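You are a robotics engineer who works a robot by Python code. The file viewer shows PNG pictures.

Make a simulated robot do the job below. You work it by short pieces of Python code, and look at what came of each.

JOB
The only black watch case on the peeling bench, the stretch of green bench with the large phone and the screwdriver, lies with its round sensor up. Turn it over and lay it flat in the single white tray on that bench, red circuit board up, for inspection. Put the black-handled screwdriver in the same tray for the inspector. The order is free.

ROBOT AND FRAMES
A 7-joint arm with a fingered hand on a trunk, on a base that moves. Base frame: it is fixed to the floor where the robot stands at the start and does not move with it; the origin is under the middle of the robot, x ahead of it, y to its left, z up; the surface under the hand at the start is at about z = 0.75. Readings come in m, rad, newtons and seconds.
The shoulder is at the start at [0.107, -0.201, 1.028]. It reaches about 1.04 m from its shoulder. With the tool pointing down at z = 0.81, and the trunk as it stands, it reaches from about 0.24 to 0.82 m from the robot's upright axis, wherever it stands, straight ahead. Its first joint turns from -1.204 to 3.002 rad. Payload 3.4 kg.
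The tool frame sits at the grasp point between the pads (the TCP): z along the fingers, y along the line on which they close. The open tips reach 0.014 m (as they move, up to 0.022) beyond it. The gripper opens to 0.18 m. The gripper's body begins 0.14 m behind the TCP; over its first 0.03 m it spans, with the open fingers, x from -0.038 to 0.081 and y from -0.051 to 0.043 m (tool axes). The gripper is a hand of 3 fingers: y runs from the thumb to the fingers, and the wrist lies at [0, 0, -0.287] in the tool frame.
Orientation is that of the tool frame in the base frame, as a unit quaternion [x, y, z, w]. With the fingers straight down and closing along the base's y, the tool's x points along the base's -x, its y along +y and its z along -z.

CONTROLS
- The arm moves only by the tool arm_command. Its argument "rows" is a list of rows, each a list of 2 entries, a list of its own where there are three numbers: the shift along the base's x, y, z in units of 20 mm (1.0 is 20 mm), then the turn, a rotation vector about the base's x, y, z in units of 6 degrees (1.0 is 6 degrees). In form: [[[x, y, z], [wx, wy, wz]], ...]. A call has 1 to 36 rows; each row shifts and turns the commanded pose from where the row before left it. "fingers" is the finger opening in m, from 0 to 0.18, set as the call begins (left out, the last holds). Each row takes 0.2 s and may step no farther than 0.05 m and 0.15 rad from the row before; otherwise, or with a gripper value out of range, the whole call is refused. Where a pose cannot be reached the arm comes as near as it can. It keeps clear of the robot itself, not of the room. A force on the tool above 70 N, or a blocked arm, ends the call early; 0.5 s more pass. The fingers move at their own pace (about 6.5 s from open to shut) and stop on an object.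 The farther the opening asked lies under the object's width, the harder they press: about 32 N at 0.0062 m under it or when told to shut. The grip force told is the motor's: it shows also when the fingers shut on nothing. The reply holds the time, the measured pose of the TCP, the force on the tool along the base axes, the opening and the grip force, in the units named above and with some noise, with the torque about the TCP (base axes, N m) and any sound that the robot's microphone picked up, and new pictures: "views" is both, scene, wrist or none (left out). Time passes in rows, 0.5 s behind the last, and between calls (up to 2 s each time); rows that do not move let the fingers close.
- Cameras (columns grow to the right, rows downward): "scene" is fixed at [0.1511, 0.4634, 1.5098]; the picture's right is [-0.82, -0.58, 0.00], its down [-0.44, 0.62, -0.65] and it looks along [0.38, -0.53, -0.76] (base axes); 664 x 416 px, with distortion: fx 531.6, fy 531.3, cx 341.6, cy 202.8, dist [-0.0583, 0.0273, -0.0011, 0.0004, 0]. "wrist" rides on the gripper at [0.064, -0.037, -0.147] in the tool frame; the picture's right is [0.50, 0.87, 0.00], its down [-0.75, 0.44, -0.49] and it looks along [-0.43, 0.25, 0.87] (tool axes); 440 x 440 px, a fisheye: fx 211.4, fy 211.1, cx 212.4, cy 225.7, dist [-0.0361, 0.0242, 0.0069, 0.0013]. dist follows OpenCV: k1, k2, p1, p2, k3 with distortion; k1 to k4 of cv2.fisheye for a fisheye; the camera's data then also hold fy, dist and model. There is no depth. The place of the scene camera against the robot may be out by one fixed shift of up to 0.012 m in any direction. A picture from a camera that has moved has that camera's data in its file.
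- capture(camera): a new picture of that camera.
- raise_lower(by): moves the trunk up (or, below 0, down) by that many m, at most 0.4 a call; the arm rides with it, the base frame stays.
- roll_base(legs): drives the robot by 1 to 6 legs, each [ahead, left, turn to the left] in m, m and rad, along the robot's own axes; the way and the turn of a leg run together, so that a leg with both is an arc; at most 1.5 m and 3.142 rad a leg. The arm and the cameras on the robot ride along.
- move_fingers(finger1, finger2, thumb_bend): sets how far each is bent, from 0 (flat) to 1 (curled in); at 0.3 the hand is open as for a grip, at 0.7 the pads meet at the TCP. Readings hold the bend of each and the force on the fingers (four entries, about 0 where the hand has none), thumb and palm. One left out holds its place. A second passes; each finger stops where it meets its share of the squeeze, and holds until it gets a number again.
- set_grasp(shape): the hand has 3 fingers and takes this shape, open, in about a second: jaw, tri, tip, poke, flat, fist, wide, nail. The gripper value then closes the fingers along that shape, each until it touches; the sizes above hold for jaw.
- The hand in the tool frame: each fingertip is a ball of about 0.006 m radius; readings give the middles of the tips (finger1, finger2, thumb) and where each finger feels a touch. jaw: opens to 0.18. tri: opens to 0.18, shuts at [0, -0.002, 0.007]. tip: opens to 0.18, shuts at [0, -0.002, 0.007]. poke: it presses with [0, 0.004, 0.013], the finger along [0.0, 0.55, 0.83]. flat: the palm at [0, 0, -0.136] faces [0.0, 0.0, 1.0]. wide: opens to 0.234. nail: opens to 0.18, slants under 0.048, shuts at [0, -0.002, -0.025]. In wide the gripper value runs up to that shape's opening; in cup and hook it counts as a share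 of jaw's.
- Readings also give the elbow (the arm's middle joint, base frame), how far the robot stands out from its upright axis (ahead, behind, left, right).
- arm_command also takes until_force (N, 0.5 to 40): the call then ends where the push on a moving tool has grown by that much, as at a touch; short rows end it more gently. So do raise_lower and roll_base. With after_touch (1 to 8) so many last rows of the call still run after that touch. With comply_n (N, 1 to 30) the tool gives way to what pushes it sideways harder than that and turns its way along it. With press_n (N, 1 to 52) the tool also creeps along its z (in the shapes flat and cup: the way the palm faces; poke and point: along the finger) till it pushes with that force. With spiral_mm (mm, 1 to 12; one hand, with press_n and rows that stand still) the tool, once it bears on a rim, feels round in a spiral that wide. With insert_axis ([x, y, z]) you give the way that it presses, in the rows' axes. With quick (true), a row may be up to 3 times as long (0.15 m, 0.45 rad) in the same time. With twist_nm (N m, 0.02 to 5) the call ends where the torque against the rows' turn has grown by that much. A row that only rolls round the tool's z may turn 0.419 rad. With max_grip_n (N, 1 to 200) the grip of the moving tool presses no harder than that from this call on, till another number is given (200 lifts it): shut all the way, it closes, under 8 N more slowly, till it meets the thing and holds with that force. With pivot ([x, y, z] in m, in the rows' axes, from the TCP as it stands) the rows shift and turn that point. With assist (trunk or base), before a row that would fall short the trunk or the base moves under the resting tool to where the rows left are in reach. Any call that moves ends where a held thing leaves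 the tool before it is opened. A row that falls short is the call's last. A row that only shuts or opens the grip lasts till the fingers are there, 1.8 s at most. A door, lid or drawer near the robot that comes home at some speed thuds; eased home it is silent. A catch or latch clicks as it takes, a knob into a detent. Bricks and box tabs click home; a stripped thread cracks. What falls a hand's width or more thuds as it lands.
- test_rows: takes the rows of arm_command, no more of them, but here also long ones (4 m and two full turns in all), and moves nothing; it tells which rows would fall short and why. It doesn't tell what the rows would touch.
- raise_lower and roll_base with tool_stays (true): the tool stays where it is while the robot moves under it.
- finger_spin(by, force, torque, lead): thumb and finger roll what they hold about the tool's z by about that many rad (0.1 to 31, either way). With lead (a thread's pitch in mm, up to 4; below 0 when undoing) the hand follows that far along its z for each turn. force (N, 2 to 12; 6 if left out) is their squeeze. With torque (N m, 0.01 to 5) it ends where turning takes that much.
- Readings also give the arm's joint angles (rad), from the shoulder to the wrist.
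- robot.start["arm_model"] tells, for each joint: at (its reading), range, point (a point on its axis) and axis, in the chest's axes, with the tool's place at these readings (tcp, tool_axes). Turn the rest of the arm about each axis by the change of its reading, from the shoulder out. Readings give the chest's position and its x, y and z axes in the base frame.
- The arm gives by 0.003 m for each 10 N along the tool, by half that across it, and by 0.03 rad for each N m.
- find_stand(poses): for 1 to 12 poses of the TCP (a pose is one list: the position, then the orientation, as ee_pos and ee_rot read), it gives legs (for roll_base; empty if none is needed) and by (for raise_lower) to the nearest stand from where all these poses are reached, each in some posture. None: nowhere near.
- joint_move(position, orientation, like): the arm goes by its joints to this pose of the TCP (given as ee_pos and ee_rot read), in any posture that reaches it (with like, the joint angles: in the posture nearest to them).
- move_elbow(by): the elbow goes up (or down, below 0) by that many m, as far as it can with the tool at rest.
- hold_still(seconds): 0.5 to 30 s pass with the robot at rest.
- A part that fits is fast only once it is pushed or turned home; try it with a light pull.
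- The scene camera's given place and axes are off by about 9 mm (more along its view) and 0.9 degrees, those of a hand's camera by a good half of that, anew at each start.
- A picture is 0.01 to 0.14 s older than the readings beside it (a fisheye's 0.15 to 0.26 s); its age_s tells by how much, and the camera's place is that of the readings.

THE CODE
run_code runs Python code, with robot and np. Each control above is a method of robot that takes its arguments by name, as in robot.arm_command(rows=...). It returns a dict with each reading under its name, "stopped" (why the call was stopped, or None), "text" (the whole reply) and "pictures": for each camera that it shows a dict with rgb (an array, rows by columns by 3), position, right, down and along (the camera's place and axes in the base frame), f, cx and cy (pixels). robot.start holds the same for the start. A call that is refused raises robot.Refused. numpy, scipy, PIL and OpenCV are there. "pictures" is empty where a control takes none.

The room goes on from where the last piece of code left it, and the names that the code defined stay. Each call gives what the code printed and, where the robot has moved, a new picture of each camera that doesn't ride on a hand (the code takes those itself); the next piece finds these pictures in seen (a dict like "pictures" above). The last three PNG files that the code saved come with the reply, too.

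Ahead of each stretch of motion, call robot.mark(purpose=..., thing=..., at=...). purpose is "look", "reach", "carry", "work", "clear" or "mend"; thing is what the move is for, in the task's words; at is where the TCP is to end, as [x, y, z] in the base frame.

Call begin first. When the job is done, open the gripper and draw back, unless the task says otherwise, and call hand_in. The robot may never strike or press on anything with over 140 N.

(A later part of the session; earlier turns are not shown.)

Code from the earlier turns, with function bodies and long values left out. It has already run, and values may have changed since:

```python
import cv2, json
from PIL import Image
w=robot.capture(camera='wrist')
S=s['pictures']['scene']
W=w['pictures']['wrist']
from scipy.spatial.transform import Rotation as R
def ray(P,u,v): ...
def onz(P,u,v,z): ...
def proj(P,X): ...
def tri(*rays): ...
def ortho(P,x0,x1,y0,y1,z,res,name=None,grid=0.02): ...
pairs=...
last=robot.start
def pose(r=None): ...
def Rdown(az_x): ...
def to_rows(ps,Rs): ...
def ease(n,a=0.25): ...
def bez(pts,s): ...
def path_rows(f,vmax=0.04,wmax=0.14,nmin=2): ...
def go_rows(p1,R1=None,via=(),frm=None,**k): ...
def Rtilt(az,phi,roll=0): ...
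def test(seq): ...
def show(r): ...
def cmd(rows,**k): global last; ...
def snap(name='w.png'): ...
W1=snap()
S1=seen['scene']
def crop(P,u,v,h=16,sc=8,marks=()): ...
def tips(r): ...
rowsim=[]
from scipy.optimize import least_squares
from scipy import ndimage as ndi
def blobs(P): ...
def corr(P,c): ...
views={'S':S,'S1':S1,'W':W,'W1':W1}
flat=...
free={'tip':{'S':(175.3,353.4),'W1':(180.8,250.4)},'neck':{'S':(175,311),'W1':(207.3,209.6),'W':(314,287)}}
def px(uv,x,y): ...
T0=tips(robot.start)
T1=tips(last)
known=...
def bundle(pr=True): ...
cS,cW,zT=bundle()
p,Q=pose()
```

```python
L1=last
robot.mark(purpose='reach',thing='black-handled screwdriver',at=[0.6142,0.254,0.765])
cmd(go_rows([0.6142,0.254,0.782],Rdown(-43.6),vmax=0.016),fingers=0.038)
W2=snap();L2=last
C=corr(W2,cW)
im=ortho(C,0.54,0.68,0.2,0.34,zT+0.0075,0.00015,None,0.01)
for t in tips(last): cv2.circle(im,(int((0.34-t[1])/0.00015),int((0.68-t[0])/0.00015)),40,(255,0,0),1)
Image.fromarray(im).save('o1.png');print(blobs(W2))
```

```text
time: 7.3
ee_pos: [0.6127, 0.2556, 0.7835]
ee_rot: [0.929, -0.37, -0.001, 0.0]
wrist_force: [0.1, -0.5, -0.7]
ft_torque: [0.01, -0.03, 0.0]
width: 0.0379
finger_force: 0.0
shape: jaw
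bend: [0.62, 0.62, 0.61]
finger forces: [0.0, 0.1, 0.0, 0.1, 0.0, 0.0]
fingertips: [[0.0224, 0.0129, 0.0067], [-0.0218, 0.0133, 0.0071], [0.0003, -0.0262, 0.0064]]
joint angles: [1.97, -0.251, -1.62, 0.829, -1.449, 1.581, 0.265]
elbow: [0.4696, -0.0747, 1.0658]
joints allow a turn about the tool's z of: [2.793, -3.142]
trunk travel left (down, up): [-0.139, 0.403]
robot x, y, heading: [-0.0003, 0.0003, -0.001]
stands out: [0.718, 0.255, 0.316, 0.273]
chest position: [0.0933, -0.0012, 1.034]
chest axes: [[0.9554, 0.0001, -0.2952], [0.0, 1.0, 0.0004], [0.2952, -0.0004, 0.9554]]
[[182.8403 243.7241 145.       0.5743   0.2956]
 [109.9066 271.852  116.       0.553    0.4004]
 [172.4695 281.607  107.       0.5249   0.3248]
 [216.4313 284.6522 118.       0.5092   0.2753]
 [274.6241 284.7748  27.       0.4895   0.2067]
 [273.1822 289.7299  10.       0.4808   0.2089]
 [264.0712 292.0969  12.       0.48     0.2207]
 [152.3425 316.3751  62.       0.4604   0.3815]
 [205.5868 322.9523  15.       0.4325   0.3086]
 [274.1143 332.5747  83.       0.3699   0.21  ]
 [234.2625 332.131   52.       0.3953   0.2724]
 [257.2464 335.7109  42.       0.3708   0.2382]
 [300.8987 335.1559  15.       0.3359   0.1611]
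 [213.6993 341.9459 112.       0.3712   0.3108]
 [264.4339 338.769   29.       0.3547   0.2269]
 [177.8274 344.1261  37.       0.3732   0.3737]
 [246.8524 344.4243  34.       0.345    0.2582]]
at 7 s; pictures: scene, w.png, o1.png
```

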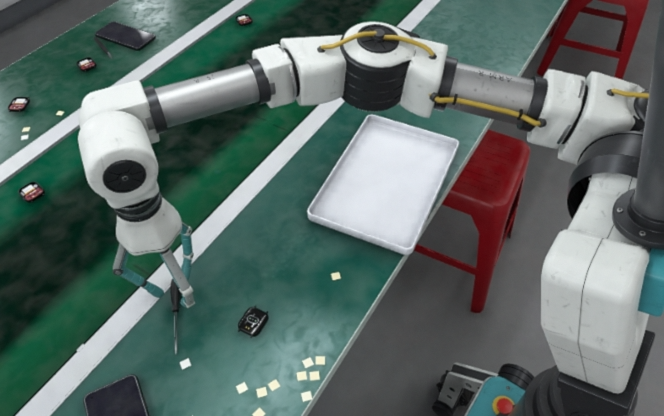

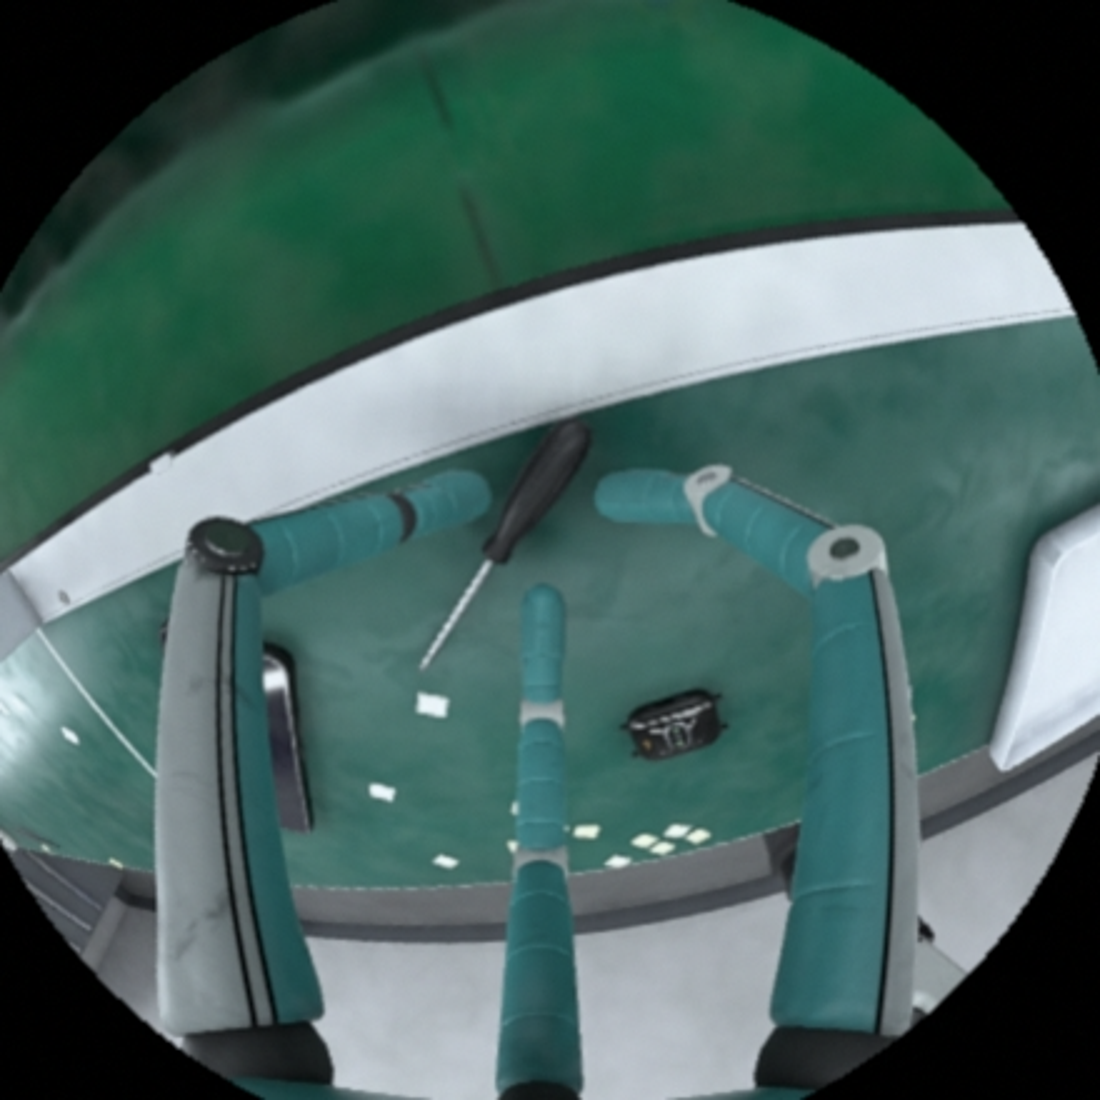

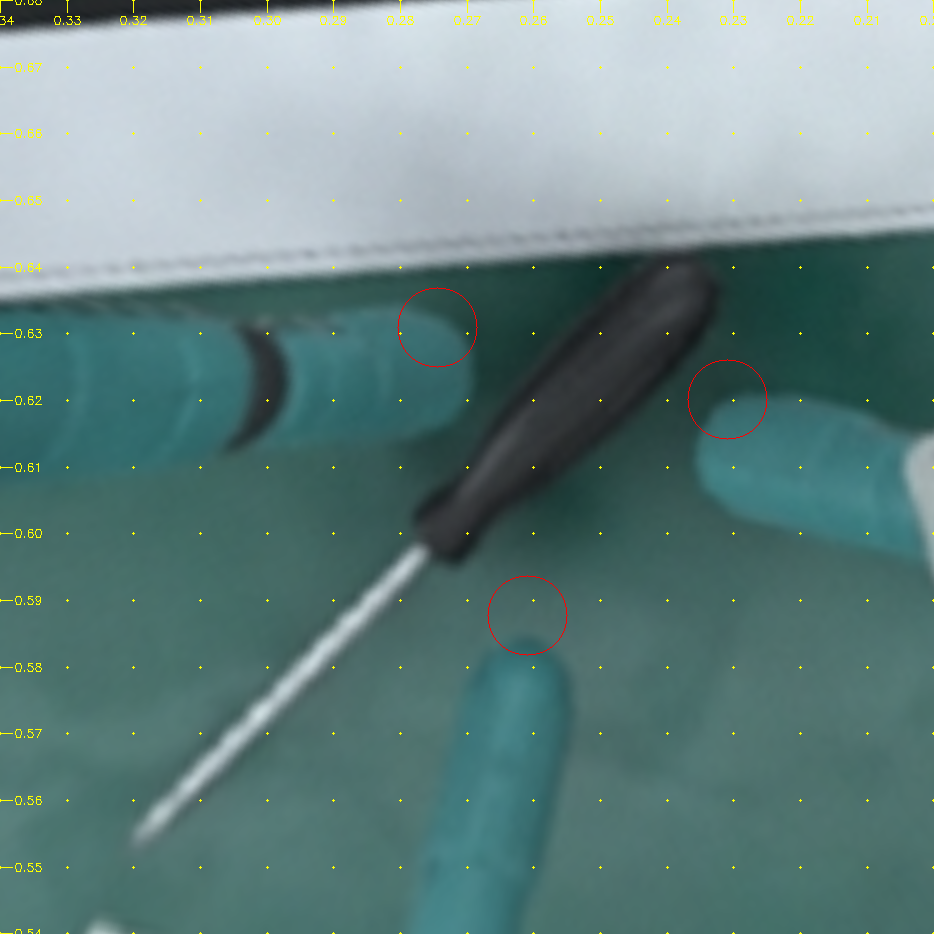

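```python
def mm(x=0,y=0,z=0): return [[x/20,y/20,z/20],[0,0,0]]
cmd([mm(0.8,-0.8,-4),mm(0.7,-0.8,-4),mm(0,-0.4,-4),mm(z=-2)]+[mm(z=-1)]*12+[mm(z=0.7)],until_force=3,after_touch=1);
```

```text
time: 10.8
ee_pos: [0.6153, 0.2533, 0.7652]
ee_rot: [0.929, -0.371, -0.001, 0.0]
wrist_force: [0.3, 0.3, 0.4]
ft_torque: [-0.03, 0.01, 0.02]
width: 0.0386
finger_force: 0.1
shape: jaw
bend: [0.61, 0.62, 0.61]
finger forces: [0.1, 0.3, 0.0, 0.0, 0.0, 0.1]
fingertips: [[0.0224, 0.0129, 0.0067], [-0.0218, 0.0133, 0.0071], [0.0003, -0.0262, 0.0064]]
joint angles: [1.944, -0.248, -1.634, 0.831, -1.461, 1.559, 0.264]
elbow: [0.4689, -0.0766, 1.0547]
joints allow a turn about the tool's z of: [2.793, -3.142]
a touch in row 12; it went on from row 17
trunk travel left (down, up): [-0.14, 0.402]
robot x, y, heading: [-0.0003, 0.0003, -0.001]
stands out: [0.721, 0.255, 0.314, 0.273]
chest position: [0.0933, -0.0012, 1.034]
chest axes: [[0.9554, 0.0001, -0.2952], [0.0, 1.0, 0.0005], [0.2952, -0.0005, 0.9554]]
at 11 s; pictures: scene
```

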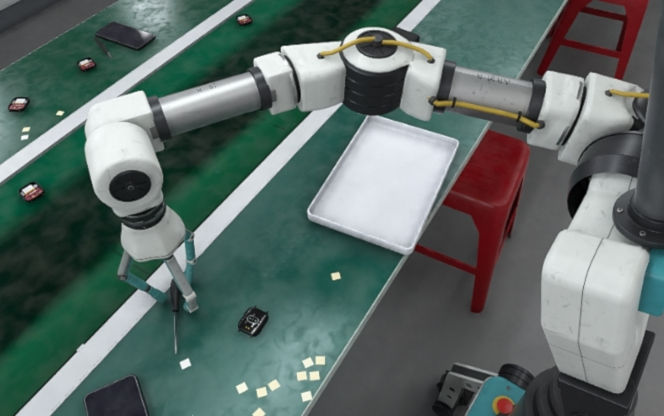

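```python
W3=snap();L3=last
cmd([mm()]*2,fingers=0.0,max_grip_n=8)
W4=snap()
```

```text
time: 12.4
ee_pos: [0.6133, 0.2535, 0.7656]
ee_rot: [0.929, -0.37, 0.0, -0.001]
wrist_force: [-0.1, 0.2, 2.0]
mean force: [0.06, -0.14, 0.43]
ft_torque: [-0.01, 0.01, 0.05]
width: 0.0197
finger_force: 8.4
shape: jaw
bend: [0.69, 0.69, 0.65]
finger forces: [4.3, 4.1, 0.2, 0.0, 7.7, 0.0]
fingertips: [[0.0082, 0.0073, 0.005], [-0.0075, 0.0063, 0.0049], [-0.0002, -0.0155, 0.0063]]
touch: [[0.0082, 0.0029, 0.0069], [-0.0071, 0.0018, 0.0069], [0.0008, -0.0121, 0.0084]]
joint angles: [1.944, -0.248, -1.634, 0.833, -1.461, 1.559, 0.264]
elbow: [0.468, -0.0771, 1.0558]
joints allow a turn about the tool's z of: [2.793, -3.142]
trunk travel left (down, up): [-0.14, 0.402]
robot x, y, heading: [-0.0003, 0.0003, -0.001]
stands out: [0.72, 0.255, 0.31, 0.273]
chest position: [0.0931, -0.0012, 1.034]
chest axes: [[0.9555, 0.0002, -0.2949], [0.0, 1.0, 0.0005], [0.2949, -0.0005, 0.9555]]
at 12 s; pictures: scene, w.png
```

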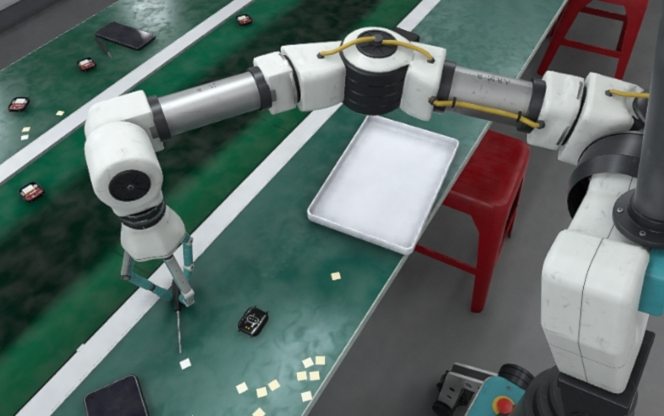

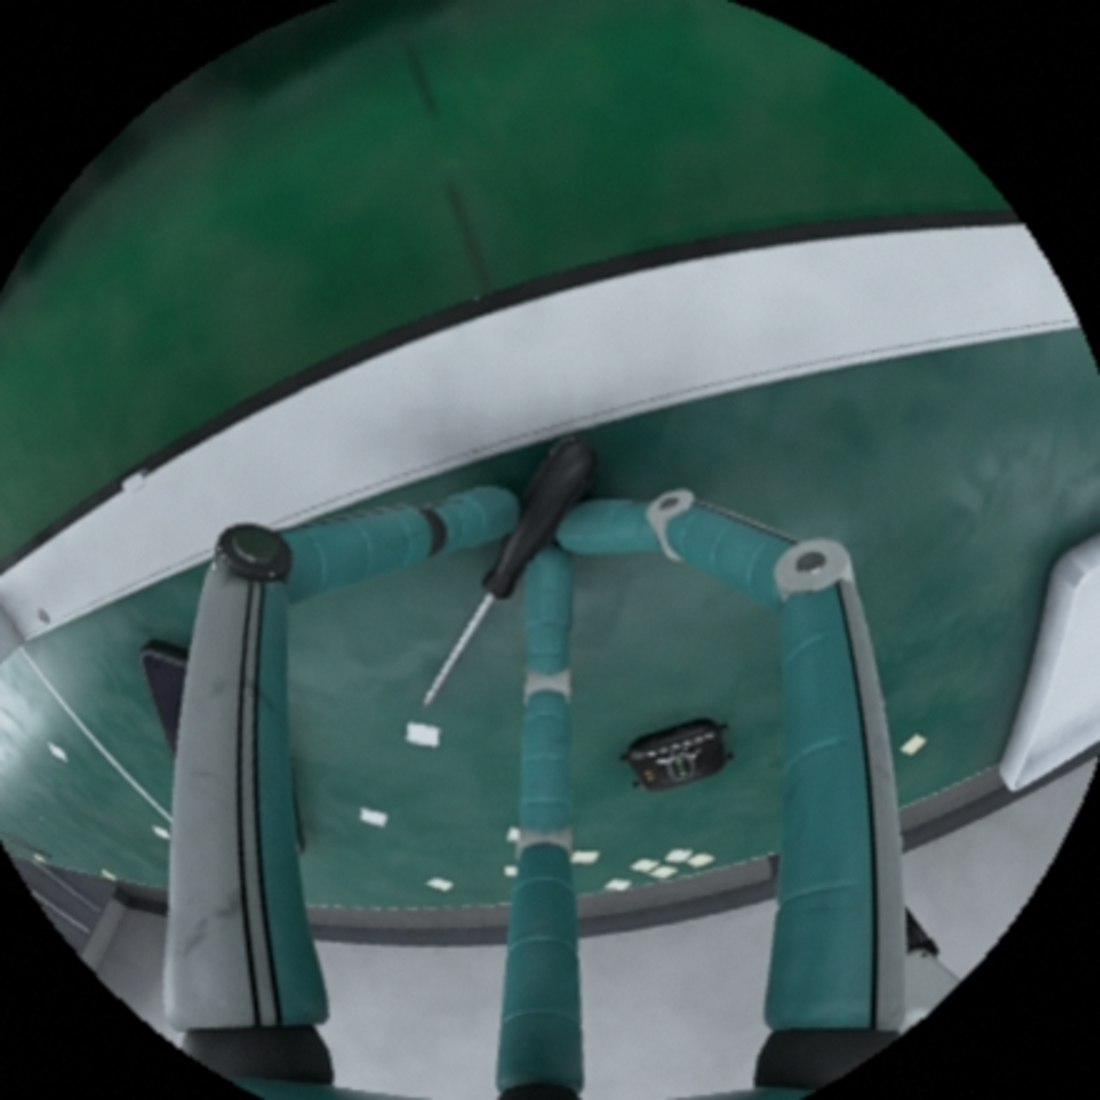

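```python
print(blobs(W3))
views['W2']=W2
for k,uv in {'b':(172.47,281.61),'c':(234.26,332.13),'d':(257.25,335.71),'e':(264.43,338.77),'f':(246.85,344.42)}.items(): flat[k]['W2']=uv
flat['g']={'W1':(162.85,297.3),'W2':(152.34,316.38)};flat['h']={'W1':(183.93,326.01),'W2':(177.83,344.13)}
cS,cW,zT=bundle(False)
for n,(a,b) in pairs.items():
    a=(np.array(a)+.5)/2-.5;b=(np.array(b)+.5)/2-.5
    print(n,tri(ray(corr(S,cS),*a),ray(corr(W,cW),*b)))
ortho(corr(W,cW),0.3,0.65,-0.35,0.1,0.774,0.0005,'o1.png',0.05);
wc=np.array([0.489,0.218,0.757])
Image.fromarray(np.vstack([np.hstack([crop(P,*proj(P,wc)[0],h=26,sc=10) for P in row]) for row in ((corr(S,cS),corr(W1,cW)),(corr(W2,cW),corr(W3,cW)))])).save('c.png')
for P in (corr(S,cS),corr(W1,cW),corr(W2,cW),corr(W3,cW)): print(np.round(proj(P,wc)[0])-26)
```

```text
[[178.1772 255.6916 147.       0.5749   0.2969]
 [216.1604 284.5501 110.       0.529    0.2705]
 [168.2973 293.423  111.       0.5258   0.3262]
 [266.8669 303.6941  13.       0.4798   0.2195]
 [148.5045 326.6242  59.       0.4616   0.383 ]
 [204.4224 333.7081  23.       0.433    0.3091]
 [212.0715 343.9847  99.       0.3993   0.3063]
 [233.4025 342.4648  53.       0.3957   0.2742]
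 [275.0997 342.6583  86.       0.369    0.211 ]
 [260.398  346.9421  76.       0.3639   0.2352]
 [175.3309 353.3124  38.       0.3742   0.3758]
 [246.6952 353.8918  39.       0.3452   0.2596]]
S [-0.0014  0.0039  0.0086 -0.0058  0.0066 -0.0041] W [ 0.0007 -0.0013  0.0052  0.0004 -0.0139 -0.0033] [0.001  0.0009 0.0013 0.0042 0.0034 0.0042] z 0.7517237536640448 0.0016145301162377441 cost 7.602599387125031
tip [0.547  0.325  0.7538] [0.0014 0.0012 0.0022]
neck [0.5974 0.2768 0.7583] [0.0011 0.001  0.0023]
watch (array([0.487 , 0.2177, 0.7558]), [np.float64(0.00045955636947204797), np.float64(0.00045955636947208966)])
sticker (array([0.4328, 0.0737, 0.7523]), [np.float64(0.00037147040039217205), np.float64(0.000371470400392214)])
wsticker (array([0.5239, 0.3284, 0.7553]), [np.float64(0.000195986271411004), np.float64(0.00019598627141100743)])
handle_end (array([0.6359, 0.2381, 0.7632]), [np.float64(0.0008948291757131944), np.float64(0.0008948291757134453)])
tray_nl (array([ 0.3537, -0.0316,  0.7704]), [np.float64(0.0005565462191554623), np.float64(0.0005565462191555002)])
tray_fl (array([0.542 , 0.0053, 0.775 ]), [np.float64(0.00020962276521015215), np.float64(0.00020962276521006035)])
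tray_fr (array([ 0.5959, -0.2775,  0.776 ]), [np.float64(1.6034384399210013e-05), np.float64(1.6034384399017875e-05)])
tray_nr (array([ 0.4098, -0.3143,  0.7771]), [np.float64(0.0009643033412784317), np.float64(0.0009643033412783706)])
[226. 294.]
[242. 245.]
[243. 265.]
[245. 277.]
at 12 s; pictures: o1.png, c.png
```

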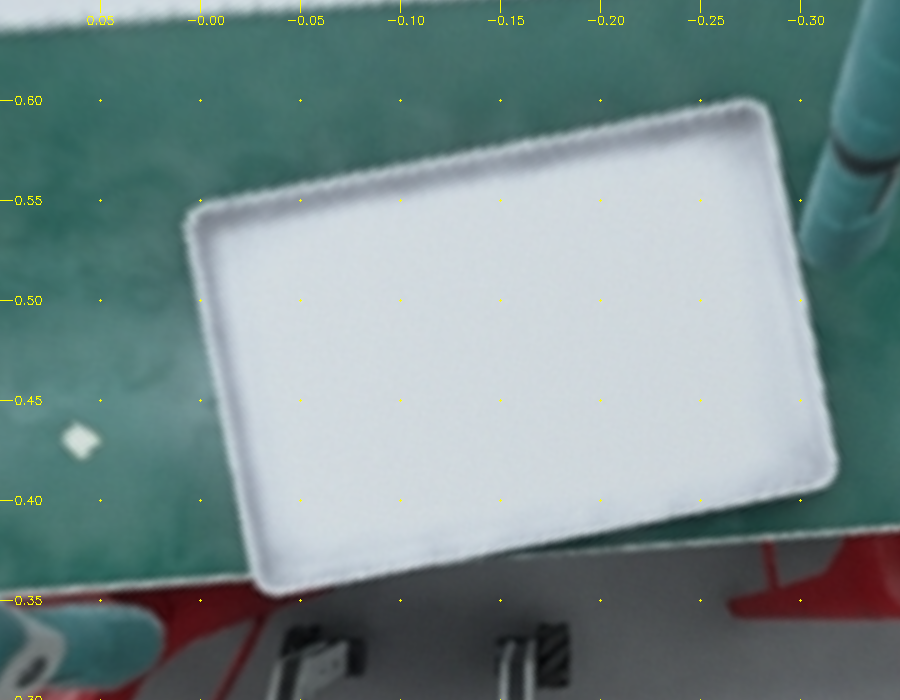

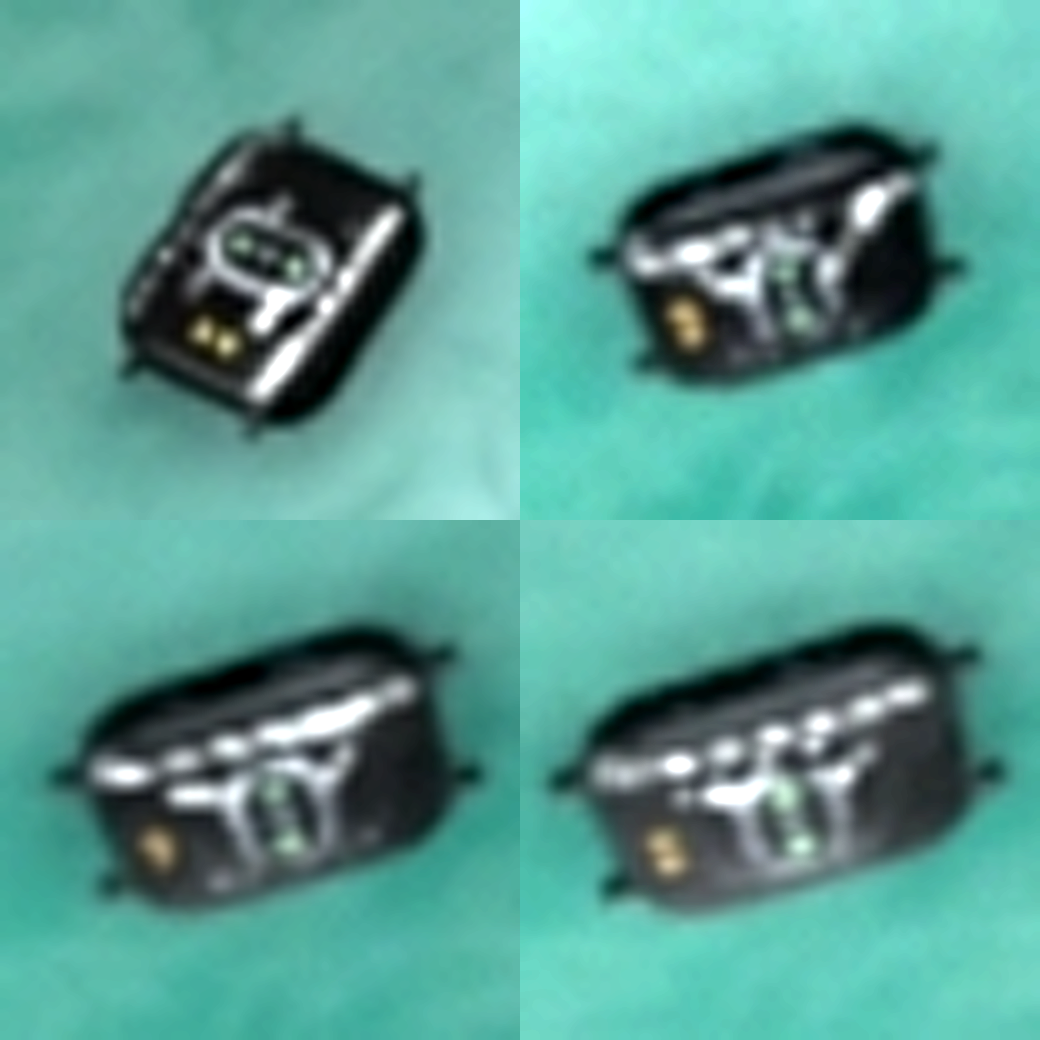

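```python
Ps=[corr(S,cS),corr(W1,cW),corr(W2,cW),corr(W3,cW)];org=[(226,294),(242,245),(243,265),(245,277)];off=[(0,0),(520,0),(0,520),(520,520)]
F={'lug far left':[(127,371),(597,258),(60,777),(558,780)],'lug near left':[(253,428),(642,364),(107,886),(609,888)],'lug far right':[(294,124),(930,152),(447,654),(972,654)],'lug near right':[(414,180),(957,266),(476,774),(997,772)],
'gold':[(215,338),(686,322),(157,850),(667,853)],'sensor':[(268,254),(795,296),(281,818),(793,821)]}
WF={}
for k,v in F.items():
    WF[k],e=tri(*[ray(Ps[i],org[i][0]+(v[i][0]-off[i][0])/10-.5,org[i][1]+(v[i][1]-off[i][1])/10-.5) for i in (0,0,1,2,3)]);print(k,WF[k],np.array(e))
robot.mark(purpose='carry',thing='black-handled screwdriver',at=[0.495,-0.055,0.769])
p0,R0=pose();R1=Rdown(5);rv=(R1*R0.inv()).as_rotvec()
p1=np.array([0.495,-0.055,0.795])
def sm(s,a,b): t=np.clip((s-a)/(b-a),0,1);return t*t*(3-2*t)
rows=path_rows(lambda s:(bez([p0,p0+[0,0,0.06],p0+[-0.02,-0.04,0.11],p1+[0,0,0.09],p1],s),R.from_rotvec(rv*sm(s,0.1,0.95))*R0),vmax=0.035)
print(len(rows));cmd(rows);W5=snap()
```

```text
lug far left [0.4953 0.243  0.7553] [0.0003 0.0003 0.001  0.0008 0.0006]
lug near left [0.4732 0.2393 0.7556] [0.0006 0.0006 0.0007 0.0004 0.0007]
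lug far right [0.5026 0.1955 0.7555] [0.0003 0.0003 0.001  0.0005 0.0003]
lug near right [0.4805 0.1921 0.756 ] [0.0002 0.0002 0.001  0.0008 0.0003]
gold [0.4854 0.2326 0.7611] [0.0002 0.0002 0.0007 0.0003 0.0003]
sensor [0.4878 0.2175 0.7622] [0.0003 0.0003 0.0006 0.0003 0.0007]
21
time: 15.6
ee_pos: [0.5323, 0.0451, 0.8561]
ee_rot: [0.999, -0.051, 0.001, 0.0]
wrist_force: [-0.7, -0.3, 0.6]
ft_torque: [-0.02, 0.0, 0.0]
width: 0.0
finger_force: 1.0
shape: jaw
bend: [0.7, 0.7, 0.7]
finger forces: [0.0, 0.0, 0.1, 0.0, 0.0, 0.1]
fingertips: [[0.0061, 0.0043, 0.0078], [-0.0061, 0.0029, 0.0077], [0.0003, -0.0077, 0.0084]]
joint angles: [2.04, 0.346, -1.491, 1.649, -1.401, 1.698, -0.148]
elbow: [0.4726, -0.3024, 1.0954]
joints allow a turn about the tool's z of: [3.665, -2.793]
trunk travel left (down, up): [-0.14, 0.402]
robot x, y, heading: [-0.0003, 0.0003, -0.001]
stands out: [0.642, 0.255, 0.235, 0.371]
chest position: [0.0925, -0.0035, 1.0331]
chest axes: [[0.9555, 0.001, -0.295], [-0.0002, 1.0, 0.0029], [0.295, -0.0027, 0.9555]]
heard: thud
stopped in row 14: the held thing left the tool; the commanded pose is now the measured one
at 16 s; pictures: scene, w.png
```

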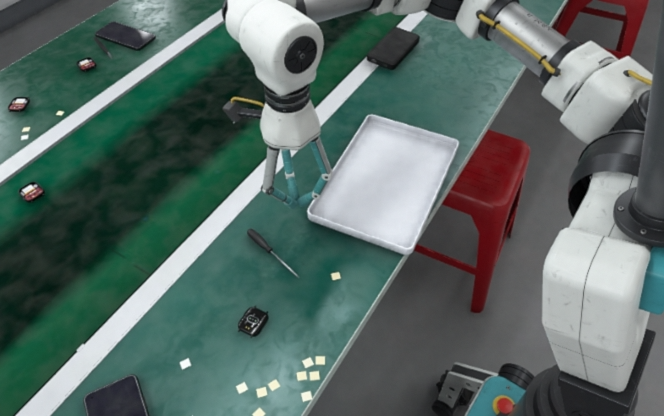

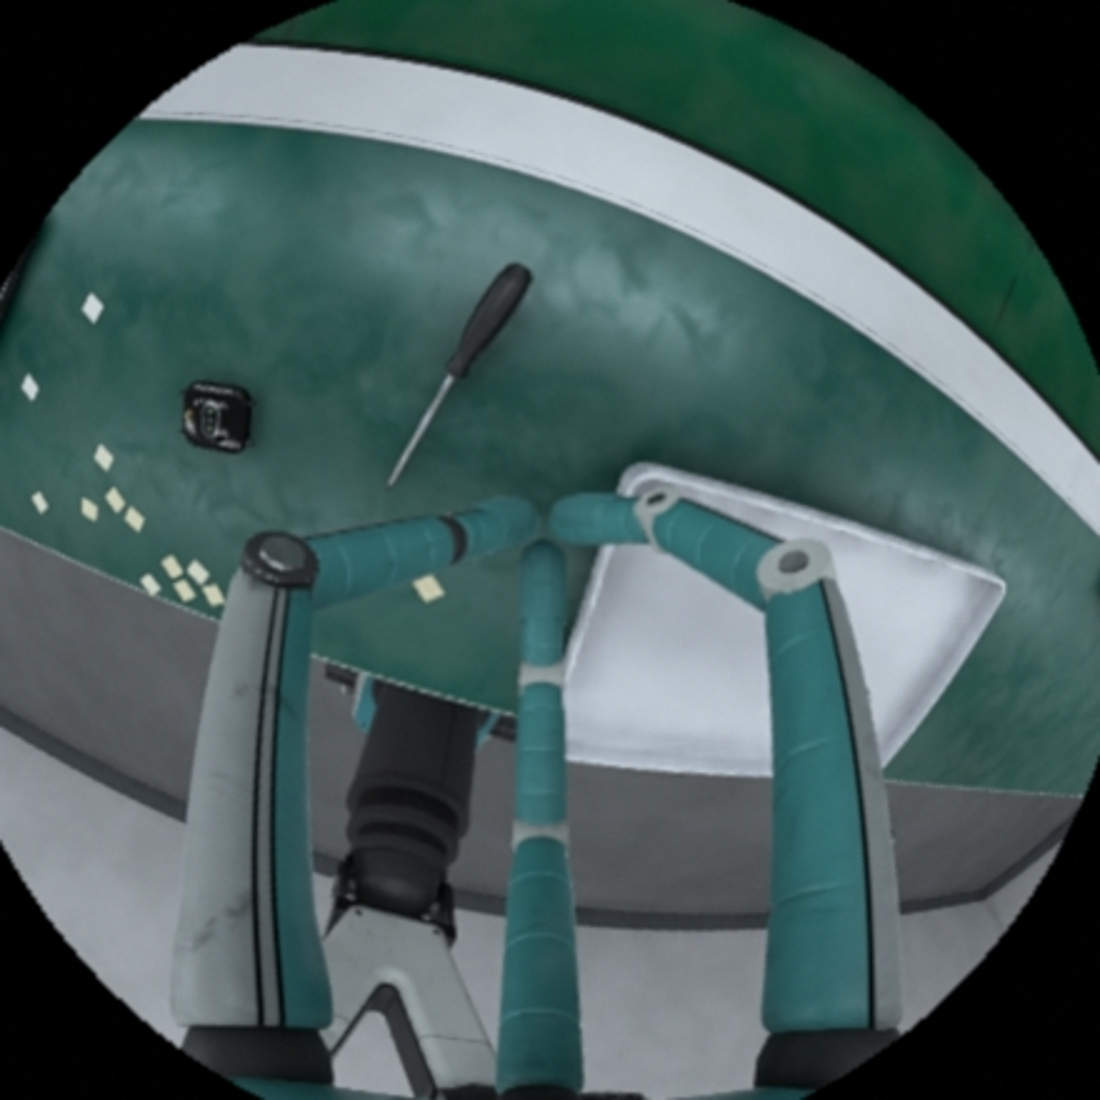

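```python
S5=robot.capture(camera='scene')['pictures']['scene'];W5=snap();L5=last
a=ortho(corr(W5,cW),0.44,0.64,0.02,0.16,0.7575,0.00025,None,0.01);b=ortho(corr(S5,cS),0.44,0.64,0.02,0.16,0.7575,0.00025,None,0.01)
Image.fromarray(np.hstack([a,b])).save('o1.png')
def dark_axis(P,x0,x1,y0,y1,z):
    res=0.00025;im=ortho(P,x0,x1,y0,y1,z,res,None,0).astype(float)
    m=(im[...,1]-im[...,0]<14)&(im.sum(2)<270)
    lab,n=ndi.label(m);i=1+np.argmax(ndi.sum(m,lab,range(1,n+1)));r,c=np.nonzero(ndi.binary_fill_holes(lab==i))
    X=np.stack([x1-r*res,y1-c*res],1);mu=X.mean(0);u,s_,vt=np.linalg.svd(X-mu,full_matrices=False);d=vt[0]*np.sign(vt[0][0])
    t=(X-mu)@d;n_=(X-mu)@[-d[1],d[0]]
    print(mu,np.degrees(np.arctan2(d[1],d[0])),t.min(),t.max(),[round(1000*np.ptp(n_[abs(t-k)<0.001]),1) for k in np.arange(-0.025,0.026,0.005) if (abs(t-k)<0.001).any()])
    return mu,d
dark_axis(corr(W5,cW),0.5,0.64,0.04,0.16,0.7575);dark_axis(corr(S5,cS),0.5,0.64,0.04,0.16,0.7575)
print(blobs(W5))
```

```text
[0.5797 0.0905] -8.865654685330691 -0.032634094589739523 0.027727878030067966 [np.float64(9.0), np.float64(8.2), np.float64(11.4), np.float64(13.1), np.float64(13.9), np.float64(14.2), np.float64(15.2), np.float64(15.1), np.float64(14.7), np.float64(13.7), np.float64(11.5)]
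[0.5821 0.0942] -11.367156665290644 -0.034665906581426466 0.029415449324416792 [np.float64(8.8), np.float64(9.4), np.float64(11.5), np.float64(13.2), np.float64(14.5), np.float64(15.4), np.float64(15.5), np.float64(15.9), np.float64(15.1), np.float64(14.1), np.float64(11.3)]
[[ 36.6047 122.654   69.       0.5228   0.3184]
 [ 11.5076 154.4585  51.       0.4585   0.373 ]
 [168.3108 170.471  125.       0.5198   0.0987]
 [ 85.1493 161.4508  14.       0.4916   0.2145]
 [ 75.2133 168.415   11.       0.4765   0.2292]
 [ 41.0286 182.5246  55.       0.4319   0.2953]
 [ 45.6679 199.5875  50.       0.405    0.2832]
 [ 15.4755 200.4465  35.       0.373    0.3639]
 [ 35.2923 203.299   47.       0.3881   0.3086]
 [ 53.3402 207.2014  53.       0.3975   0.2653]
 [ 68.4206 226.273   50.       0.374    0.2314]
 [ 78.6547 228.3589  55.       0.3793   0.2104]
 [110.2797 225.4199  16.       0.41     0.1553]
 [ 95.0991 231.4052  21.       0.3876   0.1792]
 [ 59.6474 233.3949  37.       0.35     0.2505]
 [170.9467 234.779   94.       0.4342   0.0649]
 [ 73.3361 235.6439  40.       0.3594   0.2204]
 [ 84.8697 237.3511  40.       0.3669   0.1971]
 [127.1856 265.1473  29.       0.3463   0.1147]
 [143.8995 272.9288  31.       0.3434   0.0842]]
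at 16 s; pictures: w.png, o1.png
```

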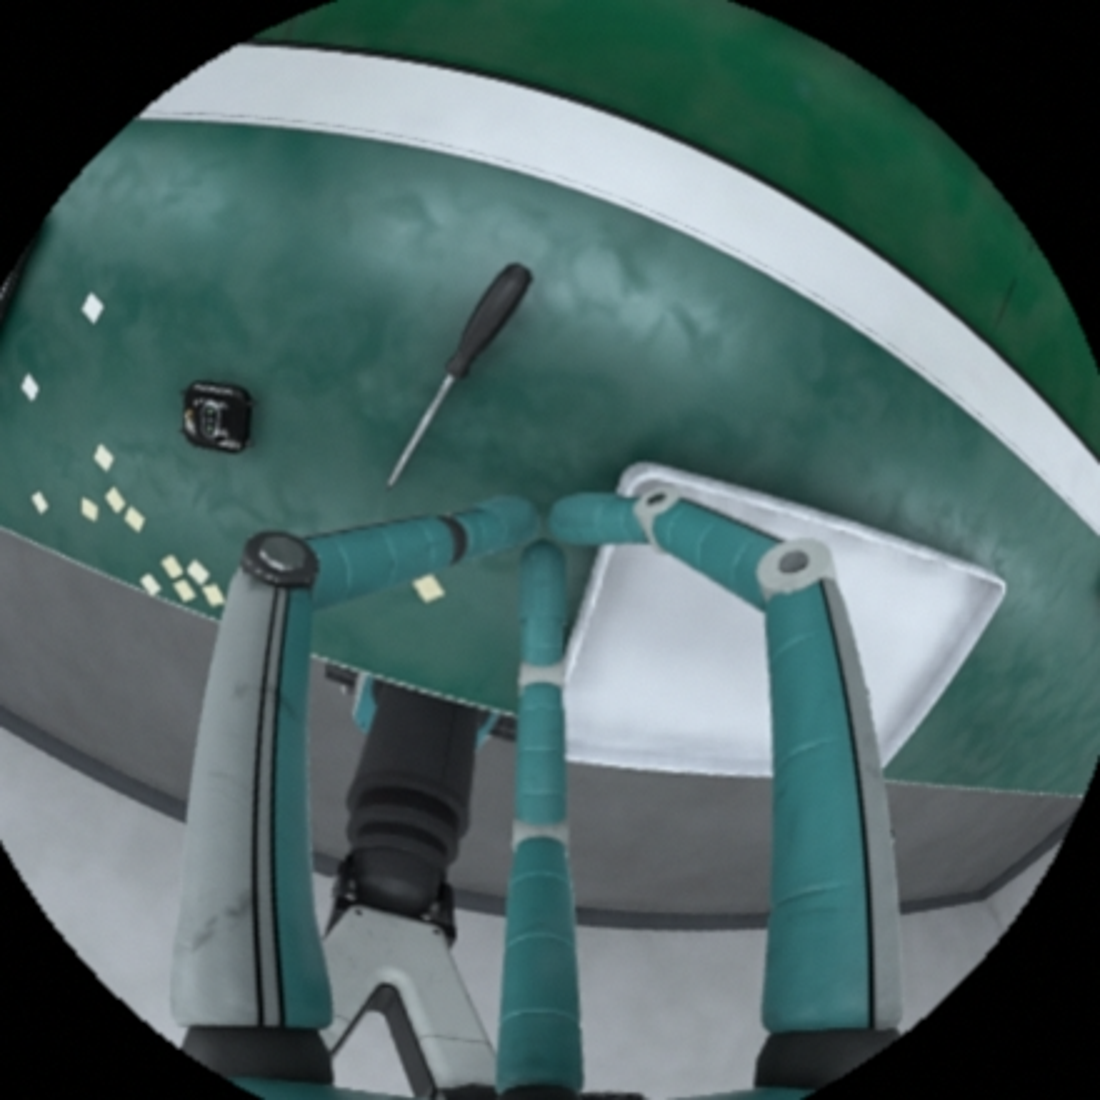

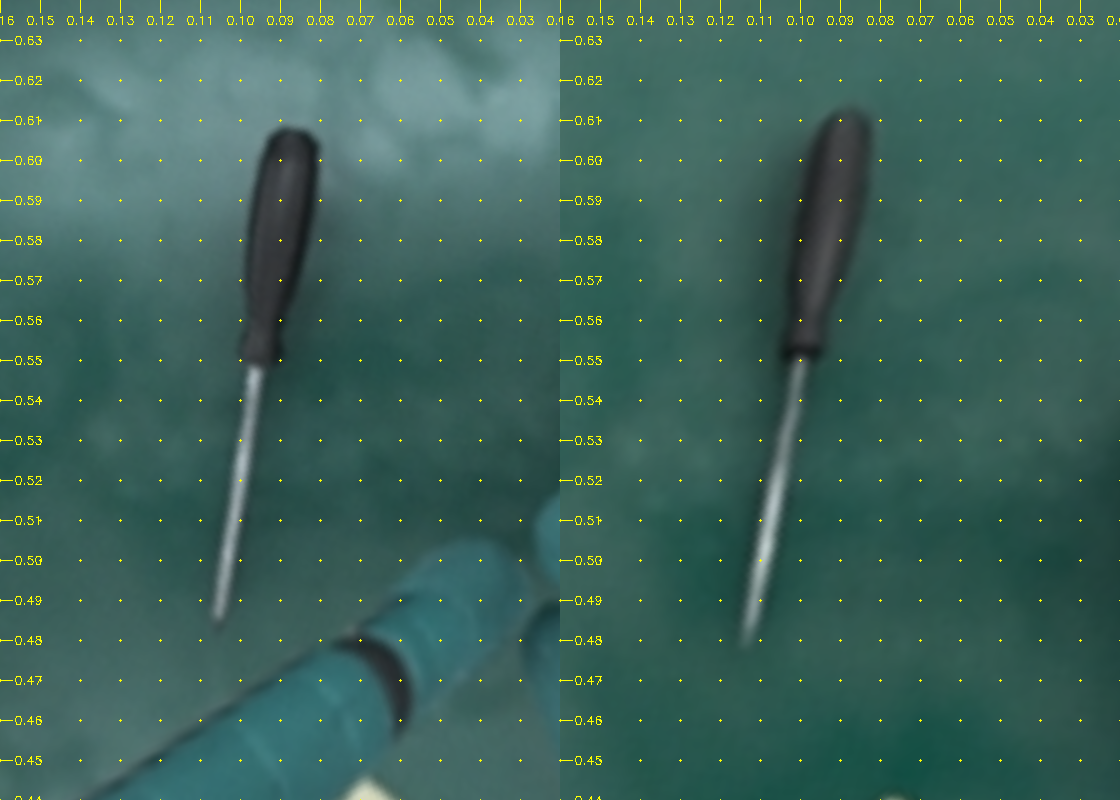

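```python
robot.mark(purpose='mend',thing='black-handled screwdriver',at=[0.578,0.090,0.76])
last=robot.set_grasp(shape='nail');print(last['text'])
cmd(go_rows([0.578,0.090,0.80],Rdown(-10.5),via=[[0.578,0.090,0.856]],nmin=24),fingers=0.04)
W6=snap();L6=last
dark_axis(corr(W6,cW),0.53,0.63,0.07,0.12,0.7575)
```

```text
time: 16.5
ee_pos: [0.5325, 0.0456, 0.8562]
ee_rot: [0.999, -0.05, -0.002, 0.001]
wrist_force: [-1.2, 0.1, 0.7]
ft_torque: [0.0, 0.03, -0.02]
width: 0.1793
finger_force: 0.1
shape: nail
bend: [0.32, 0.31, 0.3]
finger forces: [0.1, 0.0, 0.0, 0.1, 0.1, 0.0]
fingertips: [[0.0796, 0.0458, 0.0087], [-0.0815, 0.0471, 0.0096], [-0.0001, -0.0912, 0.0086]]
joint angles: [2.04, 0.342, -1.491, 1.644, -1.4, 1.702, -0.15]
elbow: [0.4735, -0.299, 1.0951]
trunk travel left (down, up): [-0.14, 0.402]
robot x, y, heading: [-0.0003, 0.0003, -0.001]
stands out: [0.643, 0.255, 0.235, 0.37]
chest position: [0.0925, -0.0031, 1.0331]
chest axes: [[0.9555, 0.0007, -0.295], [0.0, 1.0, 0.0025], [0.295, -0.0024, 0.9555]]
time: 23.9
ee_pos: [0.5771, 0.0893, 0.8001]
ee_rot: [0.996, -0.089, 0.002, 0.001]
wrist_force: [-0.4, -0.6, -0.4]
ft_torque: [-0.01, 0.0, -0.02]
width: 0.0394
finger_force: 0.0
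shape: nail
bend: [0.66, 0.66, 0.48]
finger forces: [0.1, 0.1, 0.1, 0.0, 0.0, 0.0]
fingertips: [[0.0229, 0.013, -0.0241], [-0.0234, 0.0129, -0.0249], [-0.0003, -0.0259, -0.0252]]
joint angles: [1.965, 0.222, -1.55, 1.454, -1.487, 1.625, -0.157]
elbow: [0.4881, -0.2533, 1.0687]
joints allow a turn about the tool's z of: [3.142, -2.793]
trunk travel left (down, up): [-0.14, 0.402]
robot x, y, heading: [-0.0003, 0.0003, -0.001]
stands out: [0.686, 0.255, 0.235, 0.323]
chest position: [0.0918, -0.0022, 1.033]
chest axes: [[0.9554, 0.0006, -0.2952], [0.0, 1.0, 0.0021], [0.2952, -0.002, 0.9554]]
[0.5827 0.0934] -10.32490312830561 -0.03556385397242728 0.028790796846590205 [np.float64(11.0), np.float64(9.6), np.float64(12.2), np.float64(14.0), np.float64(15.0), np.float64(16.1), np.float64(15.9), np.float64(16.4), np.float64(15.7), np.float64(15.2), np.float64(12.5)]
at 24 s; pictures: scene, w.png
```

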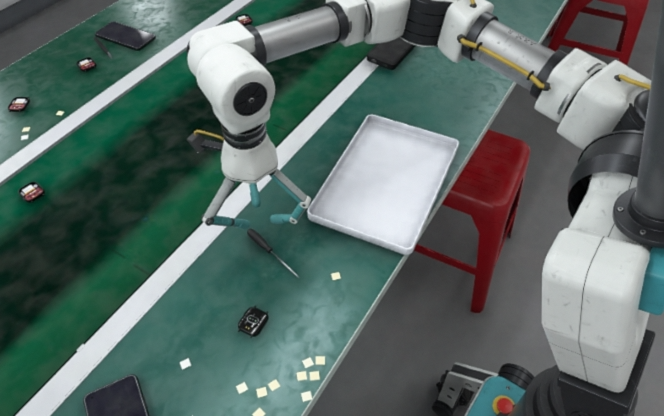

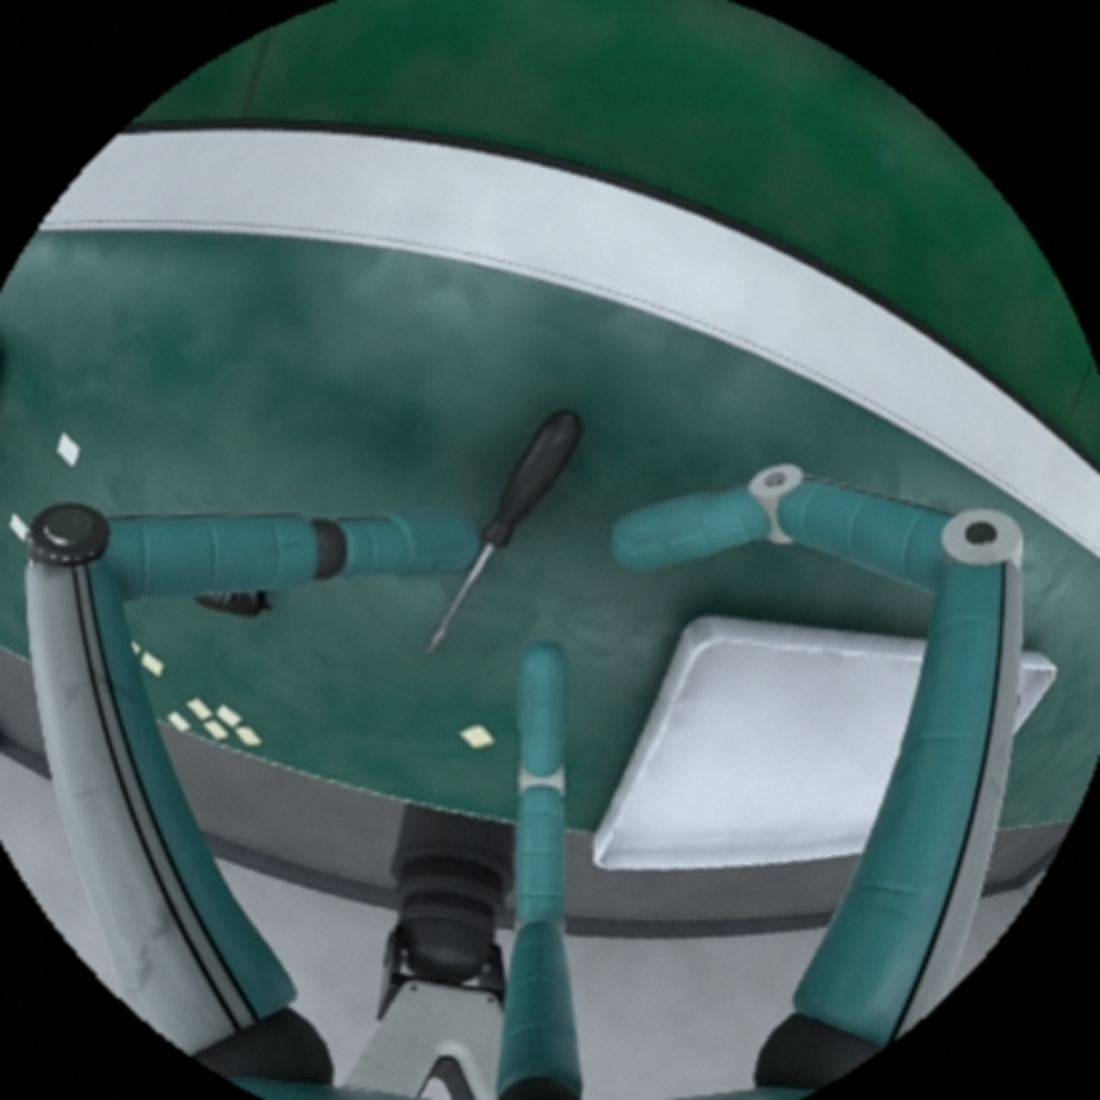

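```python
robot.mark(purpose='mend',thing='black-handled screwdriver',at=[0.5785,0.089,0.732])
cmd([mm(0.3,-0.2,-8),mm(0.4,-0.3,-16),mm(0.3,-0.2,-16),mm(z=-10),mm(z=-5)])
cmd([mm(z=-4),mm(z=-3)]+[mm(z=-1)]*14,until_force=3)
W7=snap();L7=last
```

```text
time: 26.2
ee_pos: [0.5796, 0.0894, 0.7442]
ee_rot: [0.996, -0.089, 0.002, 0.001]
wrist_force: [0.1, -0.5, 0.4]
ft_torque: [-0.01, -0.01, 0.03]
width: 0.0394
finger_force: 0.1
shape: nail
bend: [0.66, 0.66, 0.48]
finger forces: [0.0, 0.0, 0.0, 0.0, 0.0, 0.1]
fingertips: [[0.0229, 0.013, -0.0241], [-0.0234, 0.0129, -0.0249], [-0.0003, -0.0259, -0.0252]]
joint angles: [1.894, 0.223, -1.592, 1.463, -1.552, 1.559, -0.154]
elbow: [0.4866, -0.2534, 1.0386]
joints allow a turn about the tool's z of: [3.142, -2.793]
trunk travel left (down, up): [-0.14, 0.402]
robot x, y, heading: [-0.0003, 0.0003, -0.001]
stands out: [0.686, 0.255, 0.235, 0.323]
chest position: [0.0918, -0.0022, 1.033]
chest axes: [[0.9555, 0.0006, -0.2951], [0.0, 1.0, 0.0021], [0.2951, -0.002, 0.9554]]
time: 28.8
ee_pos: [0.5788, 0.0901, 0.7327]
ee_rot: [0.996, -0.089, 0.002, 0.0]
wrist_force: [-0.2, -0.6, 1.6]
ft_torque: [0.01, -0.03, -0.03]
width: 0.0394
finger_force: 0.0
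shape: nail
bend: [0.66, 0.66, 0.48]
finger forces: [0.1, 0.0, 0.1, 0.1, 1.5, 0.1]
fingertips: [[0.0229, 0.013, -0.0241], [-0.0234, 0.0129, -0.0249], [-0.0003, -0.0259, -0.0252]]
touch: [-, -, [-0.0006, -0.0253, -0.0171]]
joint angles: [1.876, 0.223, -1.6, 1.459, -1.566, 1.543, -0.157]
elbow: [0.4881, -0.2528, 1.0318]
joints allow a turn about the tool's z of: [3.142, -2.793]
trunk travel left (down, up): [-0.14, 0.402]
robot x, y, heading: [-0.0003, 0.0003, -0.001]
stands out: [0.687, 0.255, 0.235, 0.324]
chest position: [0.0915, -0.0023, 1.033]
chest axes: [[0.9555, 0.0006, -0.295], [0.0, 1.0, 0.0022], [0.295, -0.0021, 0.9555]]
stopped in row 11: the force on the tool changed by as much as was asked; the commanded pose now lies on the row's line, as far along as the tool got
at 29 s; pictures: scene, w.png
```

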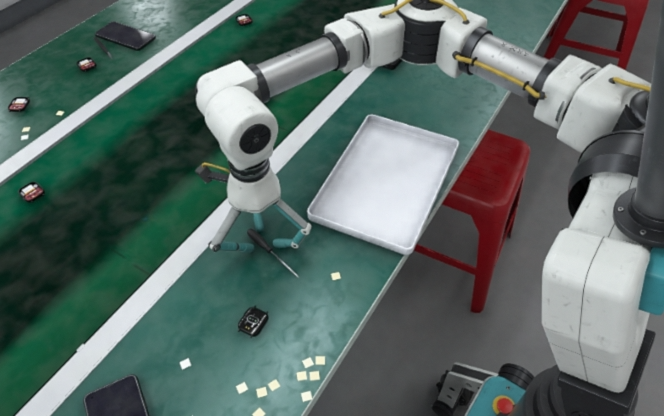

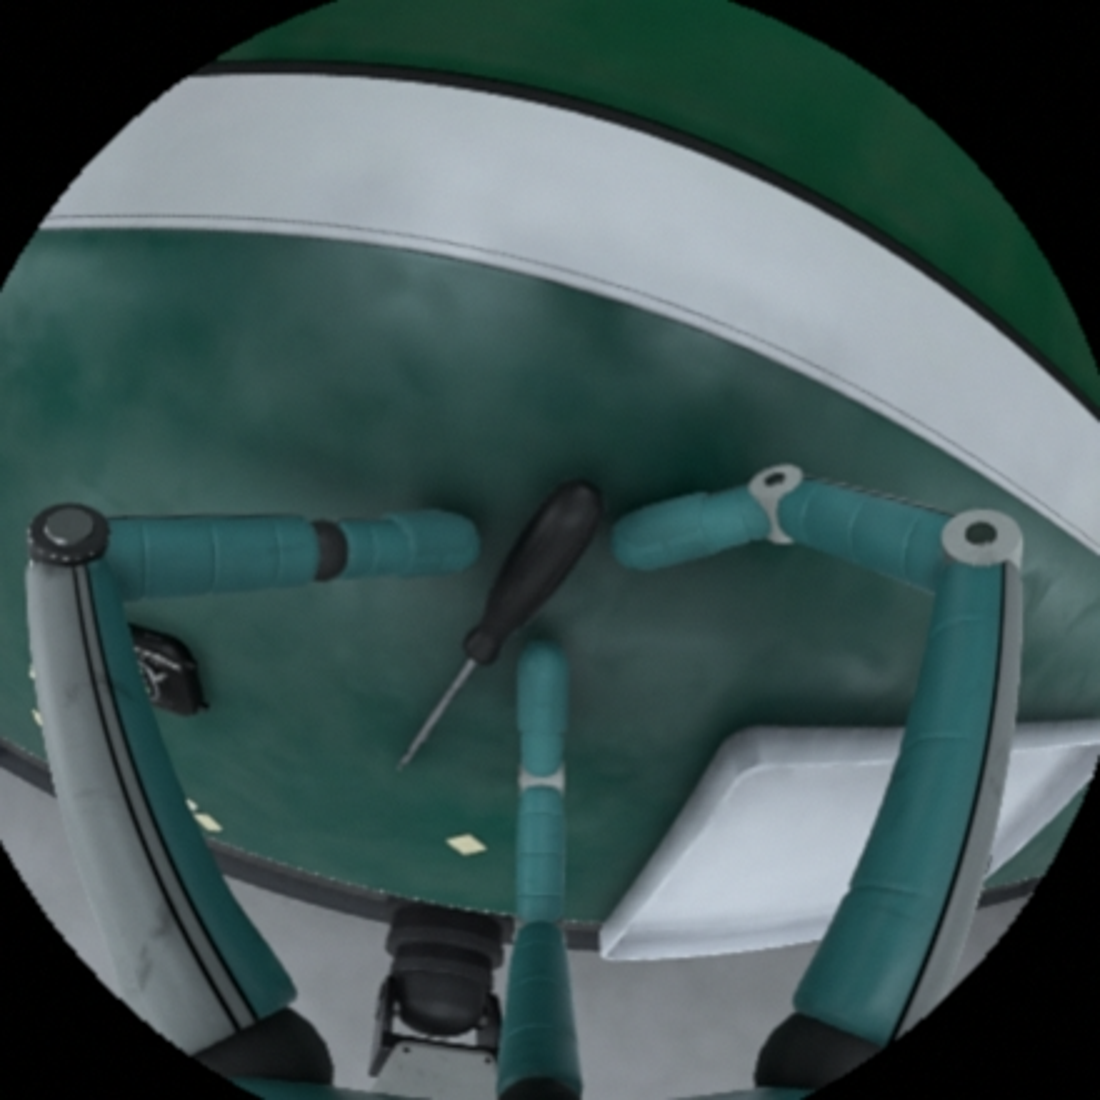

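```python
cmd([mm()]*8,fingers=0.0,max_grip_n=5,press_n=3)
W8=snap();L8=last
```

```text
time: 32.2
ee_pos: [0.5788, 0.0899, 0.7308]
ee_rot: [0.996, -0.089, 0.002, 0.0]
wrist_force: [-0.5, 0.4, 1.9]
mean force: [0.02, 0.41, 2.58]
ft_torque: [0.01, -0.01, -0.01]
width: 0.0199
finger_force: 4.9
shape: nail
bend: [0.72, 0.72, 0.48]
finger forces: [3.6, 2.7, 0.0, 0.0, 7.2, 0.0]
fingertips: [[0.0118, 0.0081, -0.0245], [-0.0128, 0.0083, -0.0268], [0.0005, -0.0158, -0.0258]]
touch: [[0.0122, 0.0033, -0.0258], [-0.012, 0.0028, -0.0251], [-0.0004, -0.0129, -0.0238]]
joint angles: [1.876, 0.223, -1.602, 1.461, -1.567, 1.541, -0.155]
elbow: [0.4881, -0.2528, 1.0318]
joints allow a turn about the tool's z of: [3.142, -2.793]
trunk travel left (down, up): [-0.14, 0.402]
robot x, y, heading: [-0.0003, 0.0003, -0.001]
stands out: [0.686, 0.255, 0.235, 0.324]
chest position: [0.0914, -0.0022, 1.033]
chest axes: [[0.9556, 0.0006, -0.2948], [0.0, 1.0, 0.0021], [0.2948, -0.002, 0.9556]]
at 32 s; pictures: scene, w.png
```

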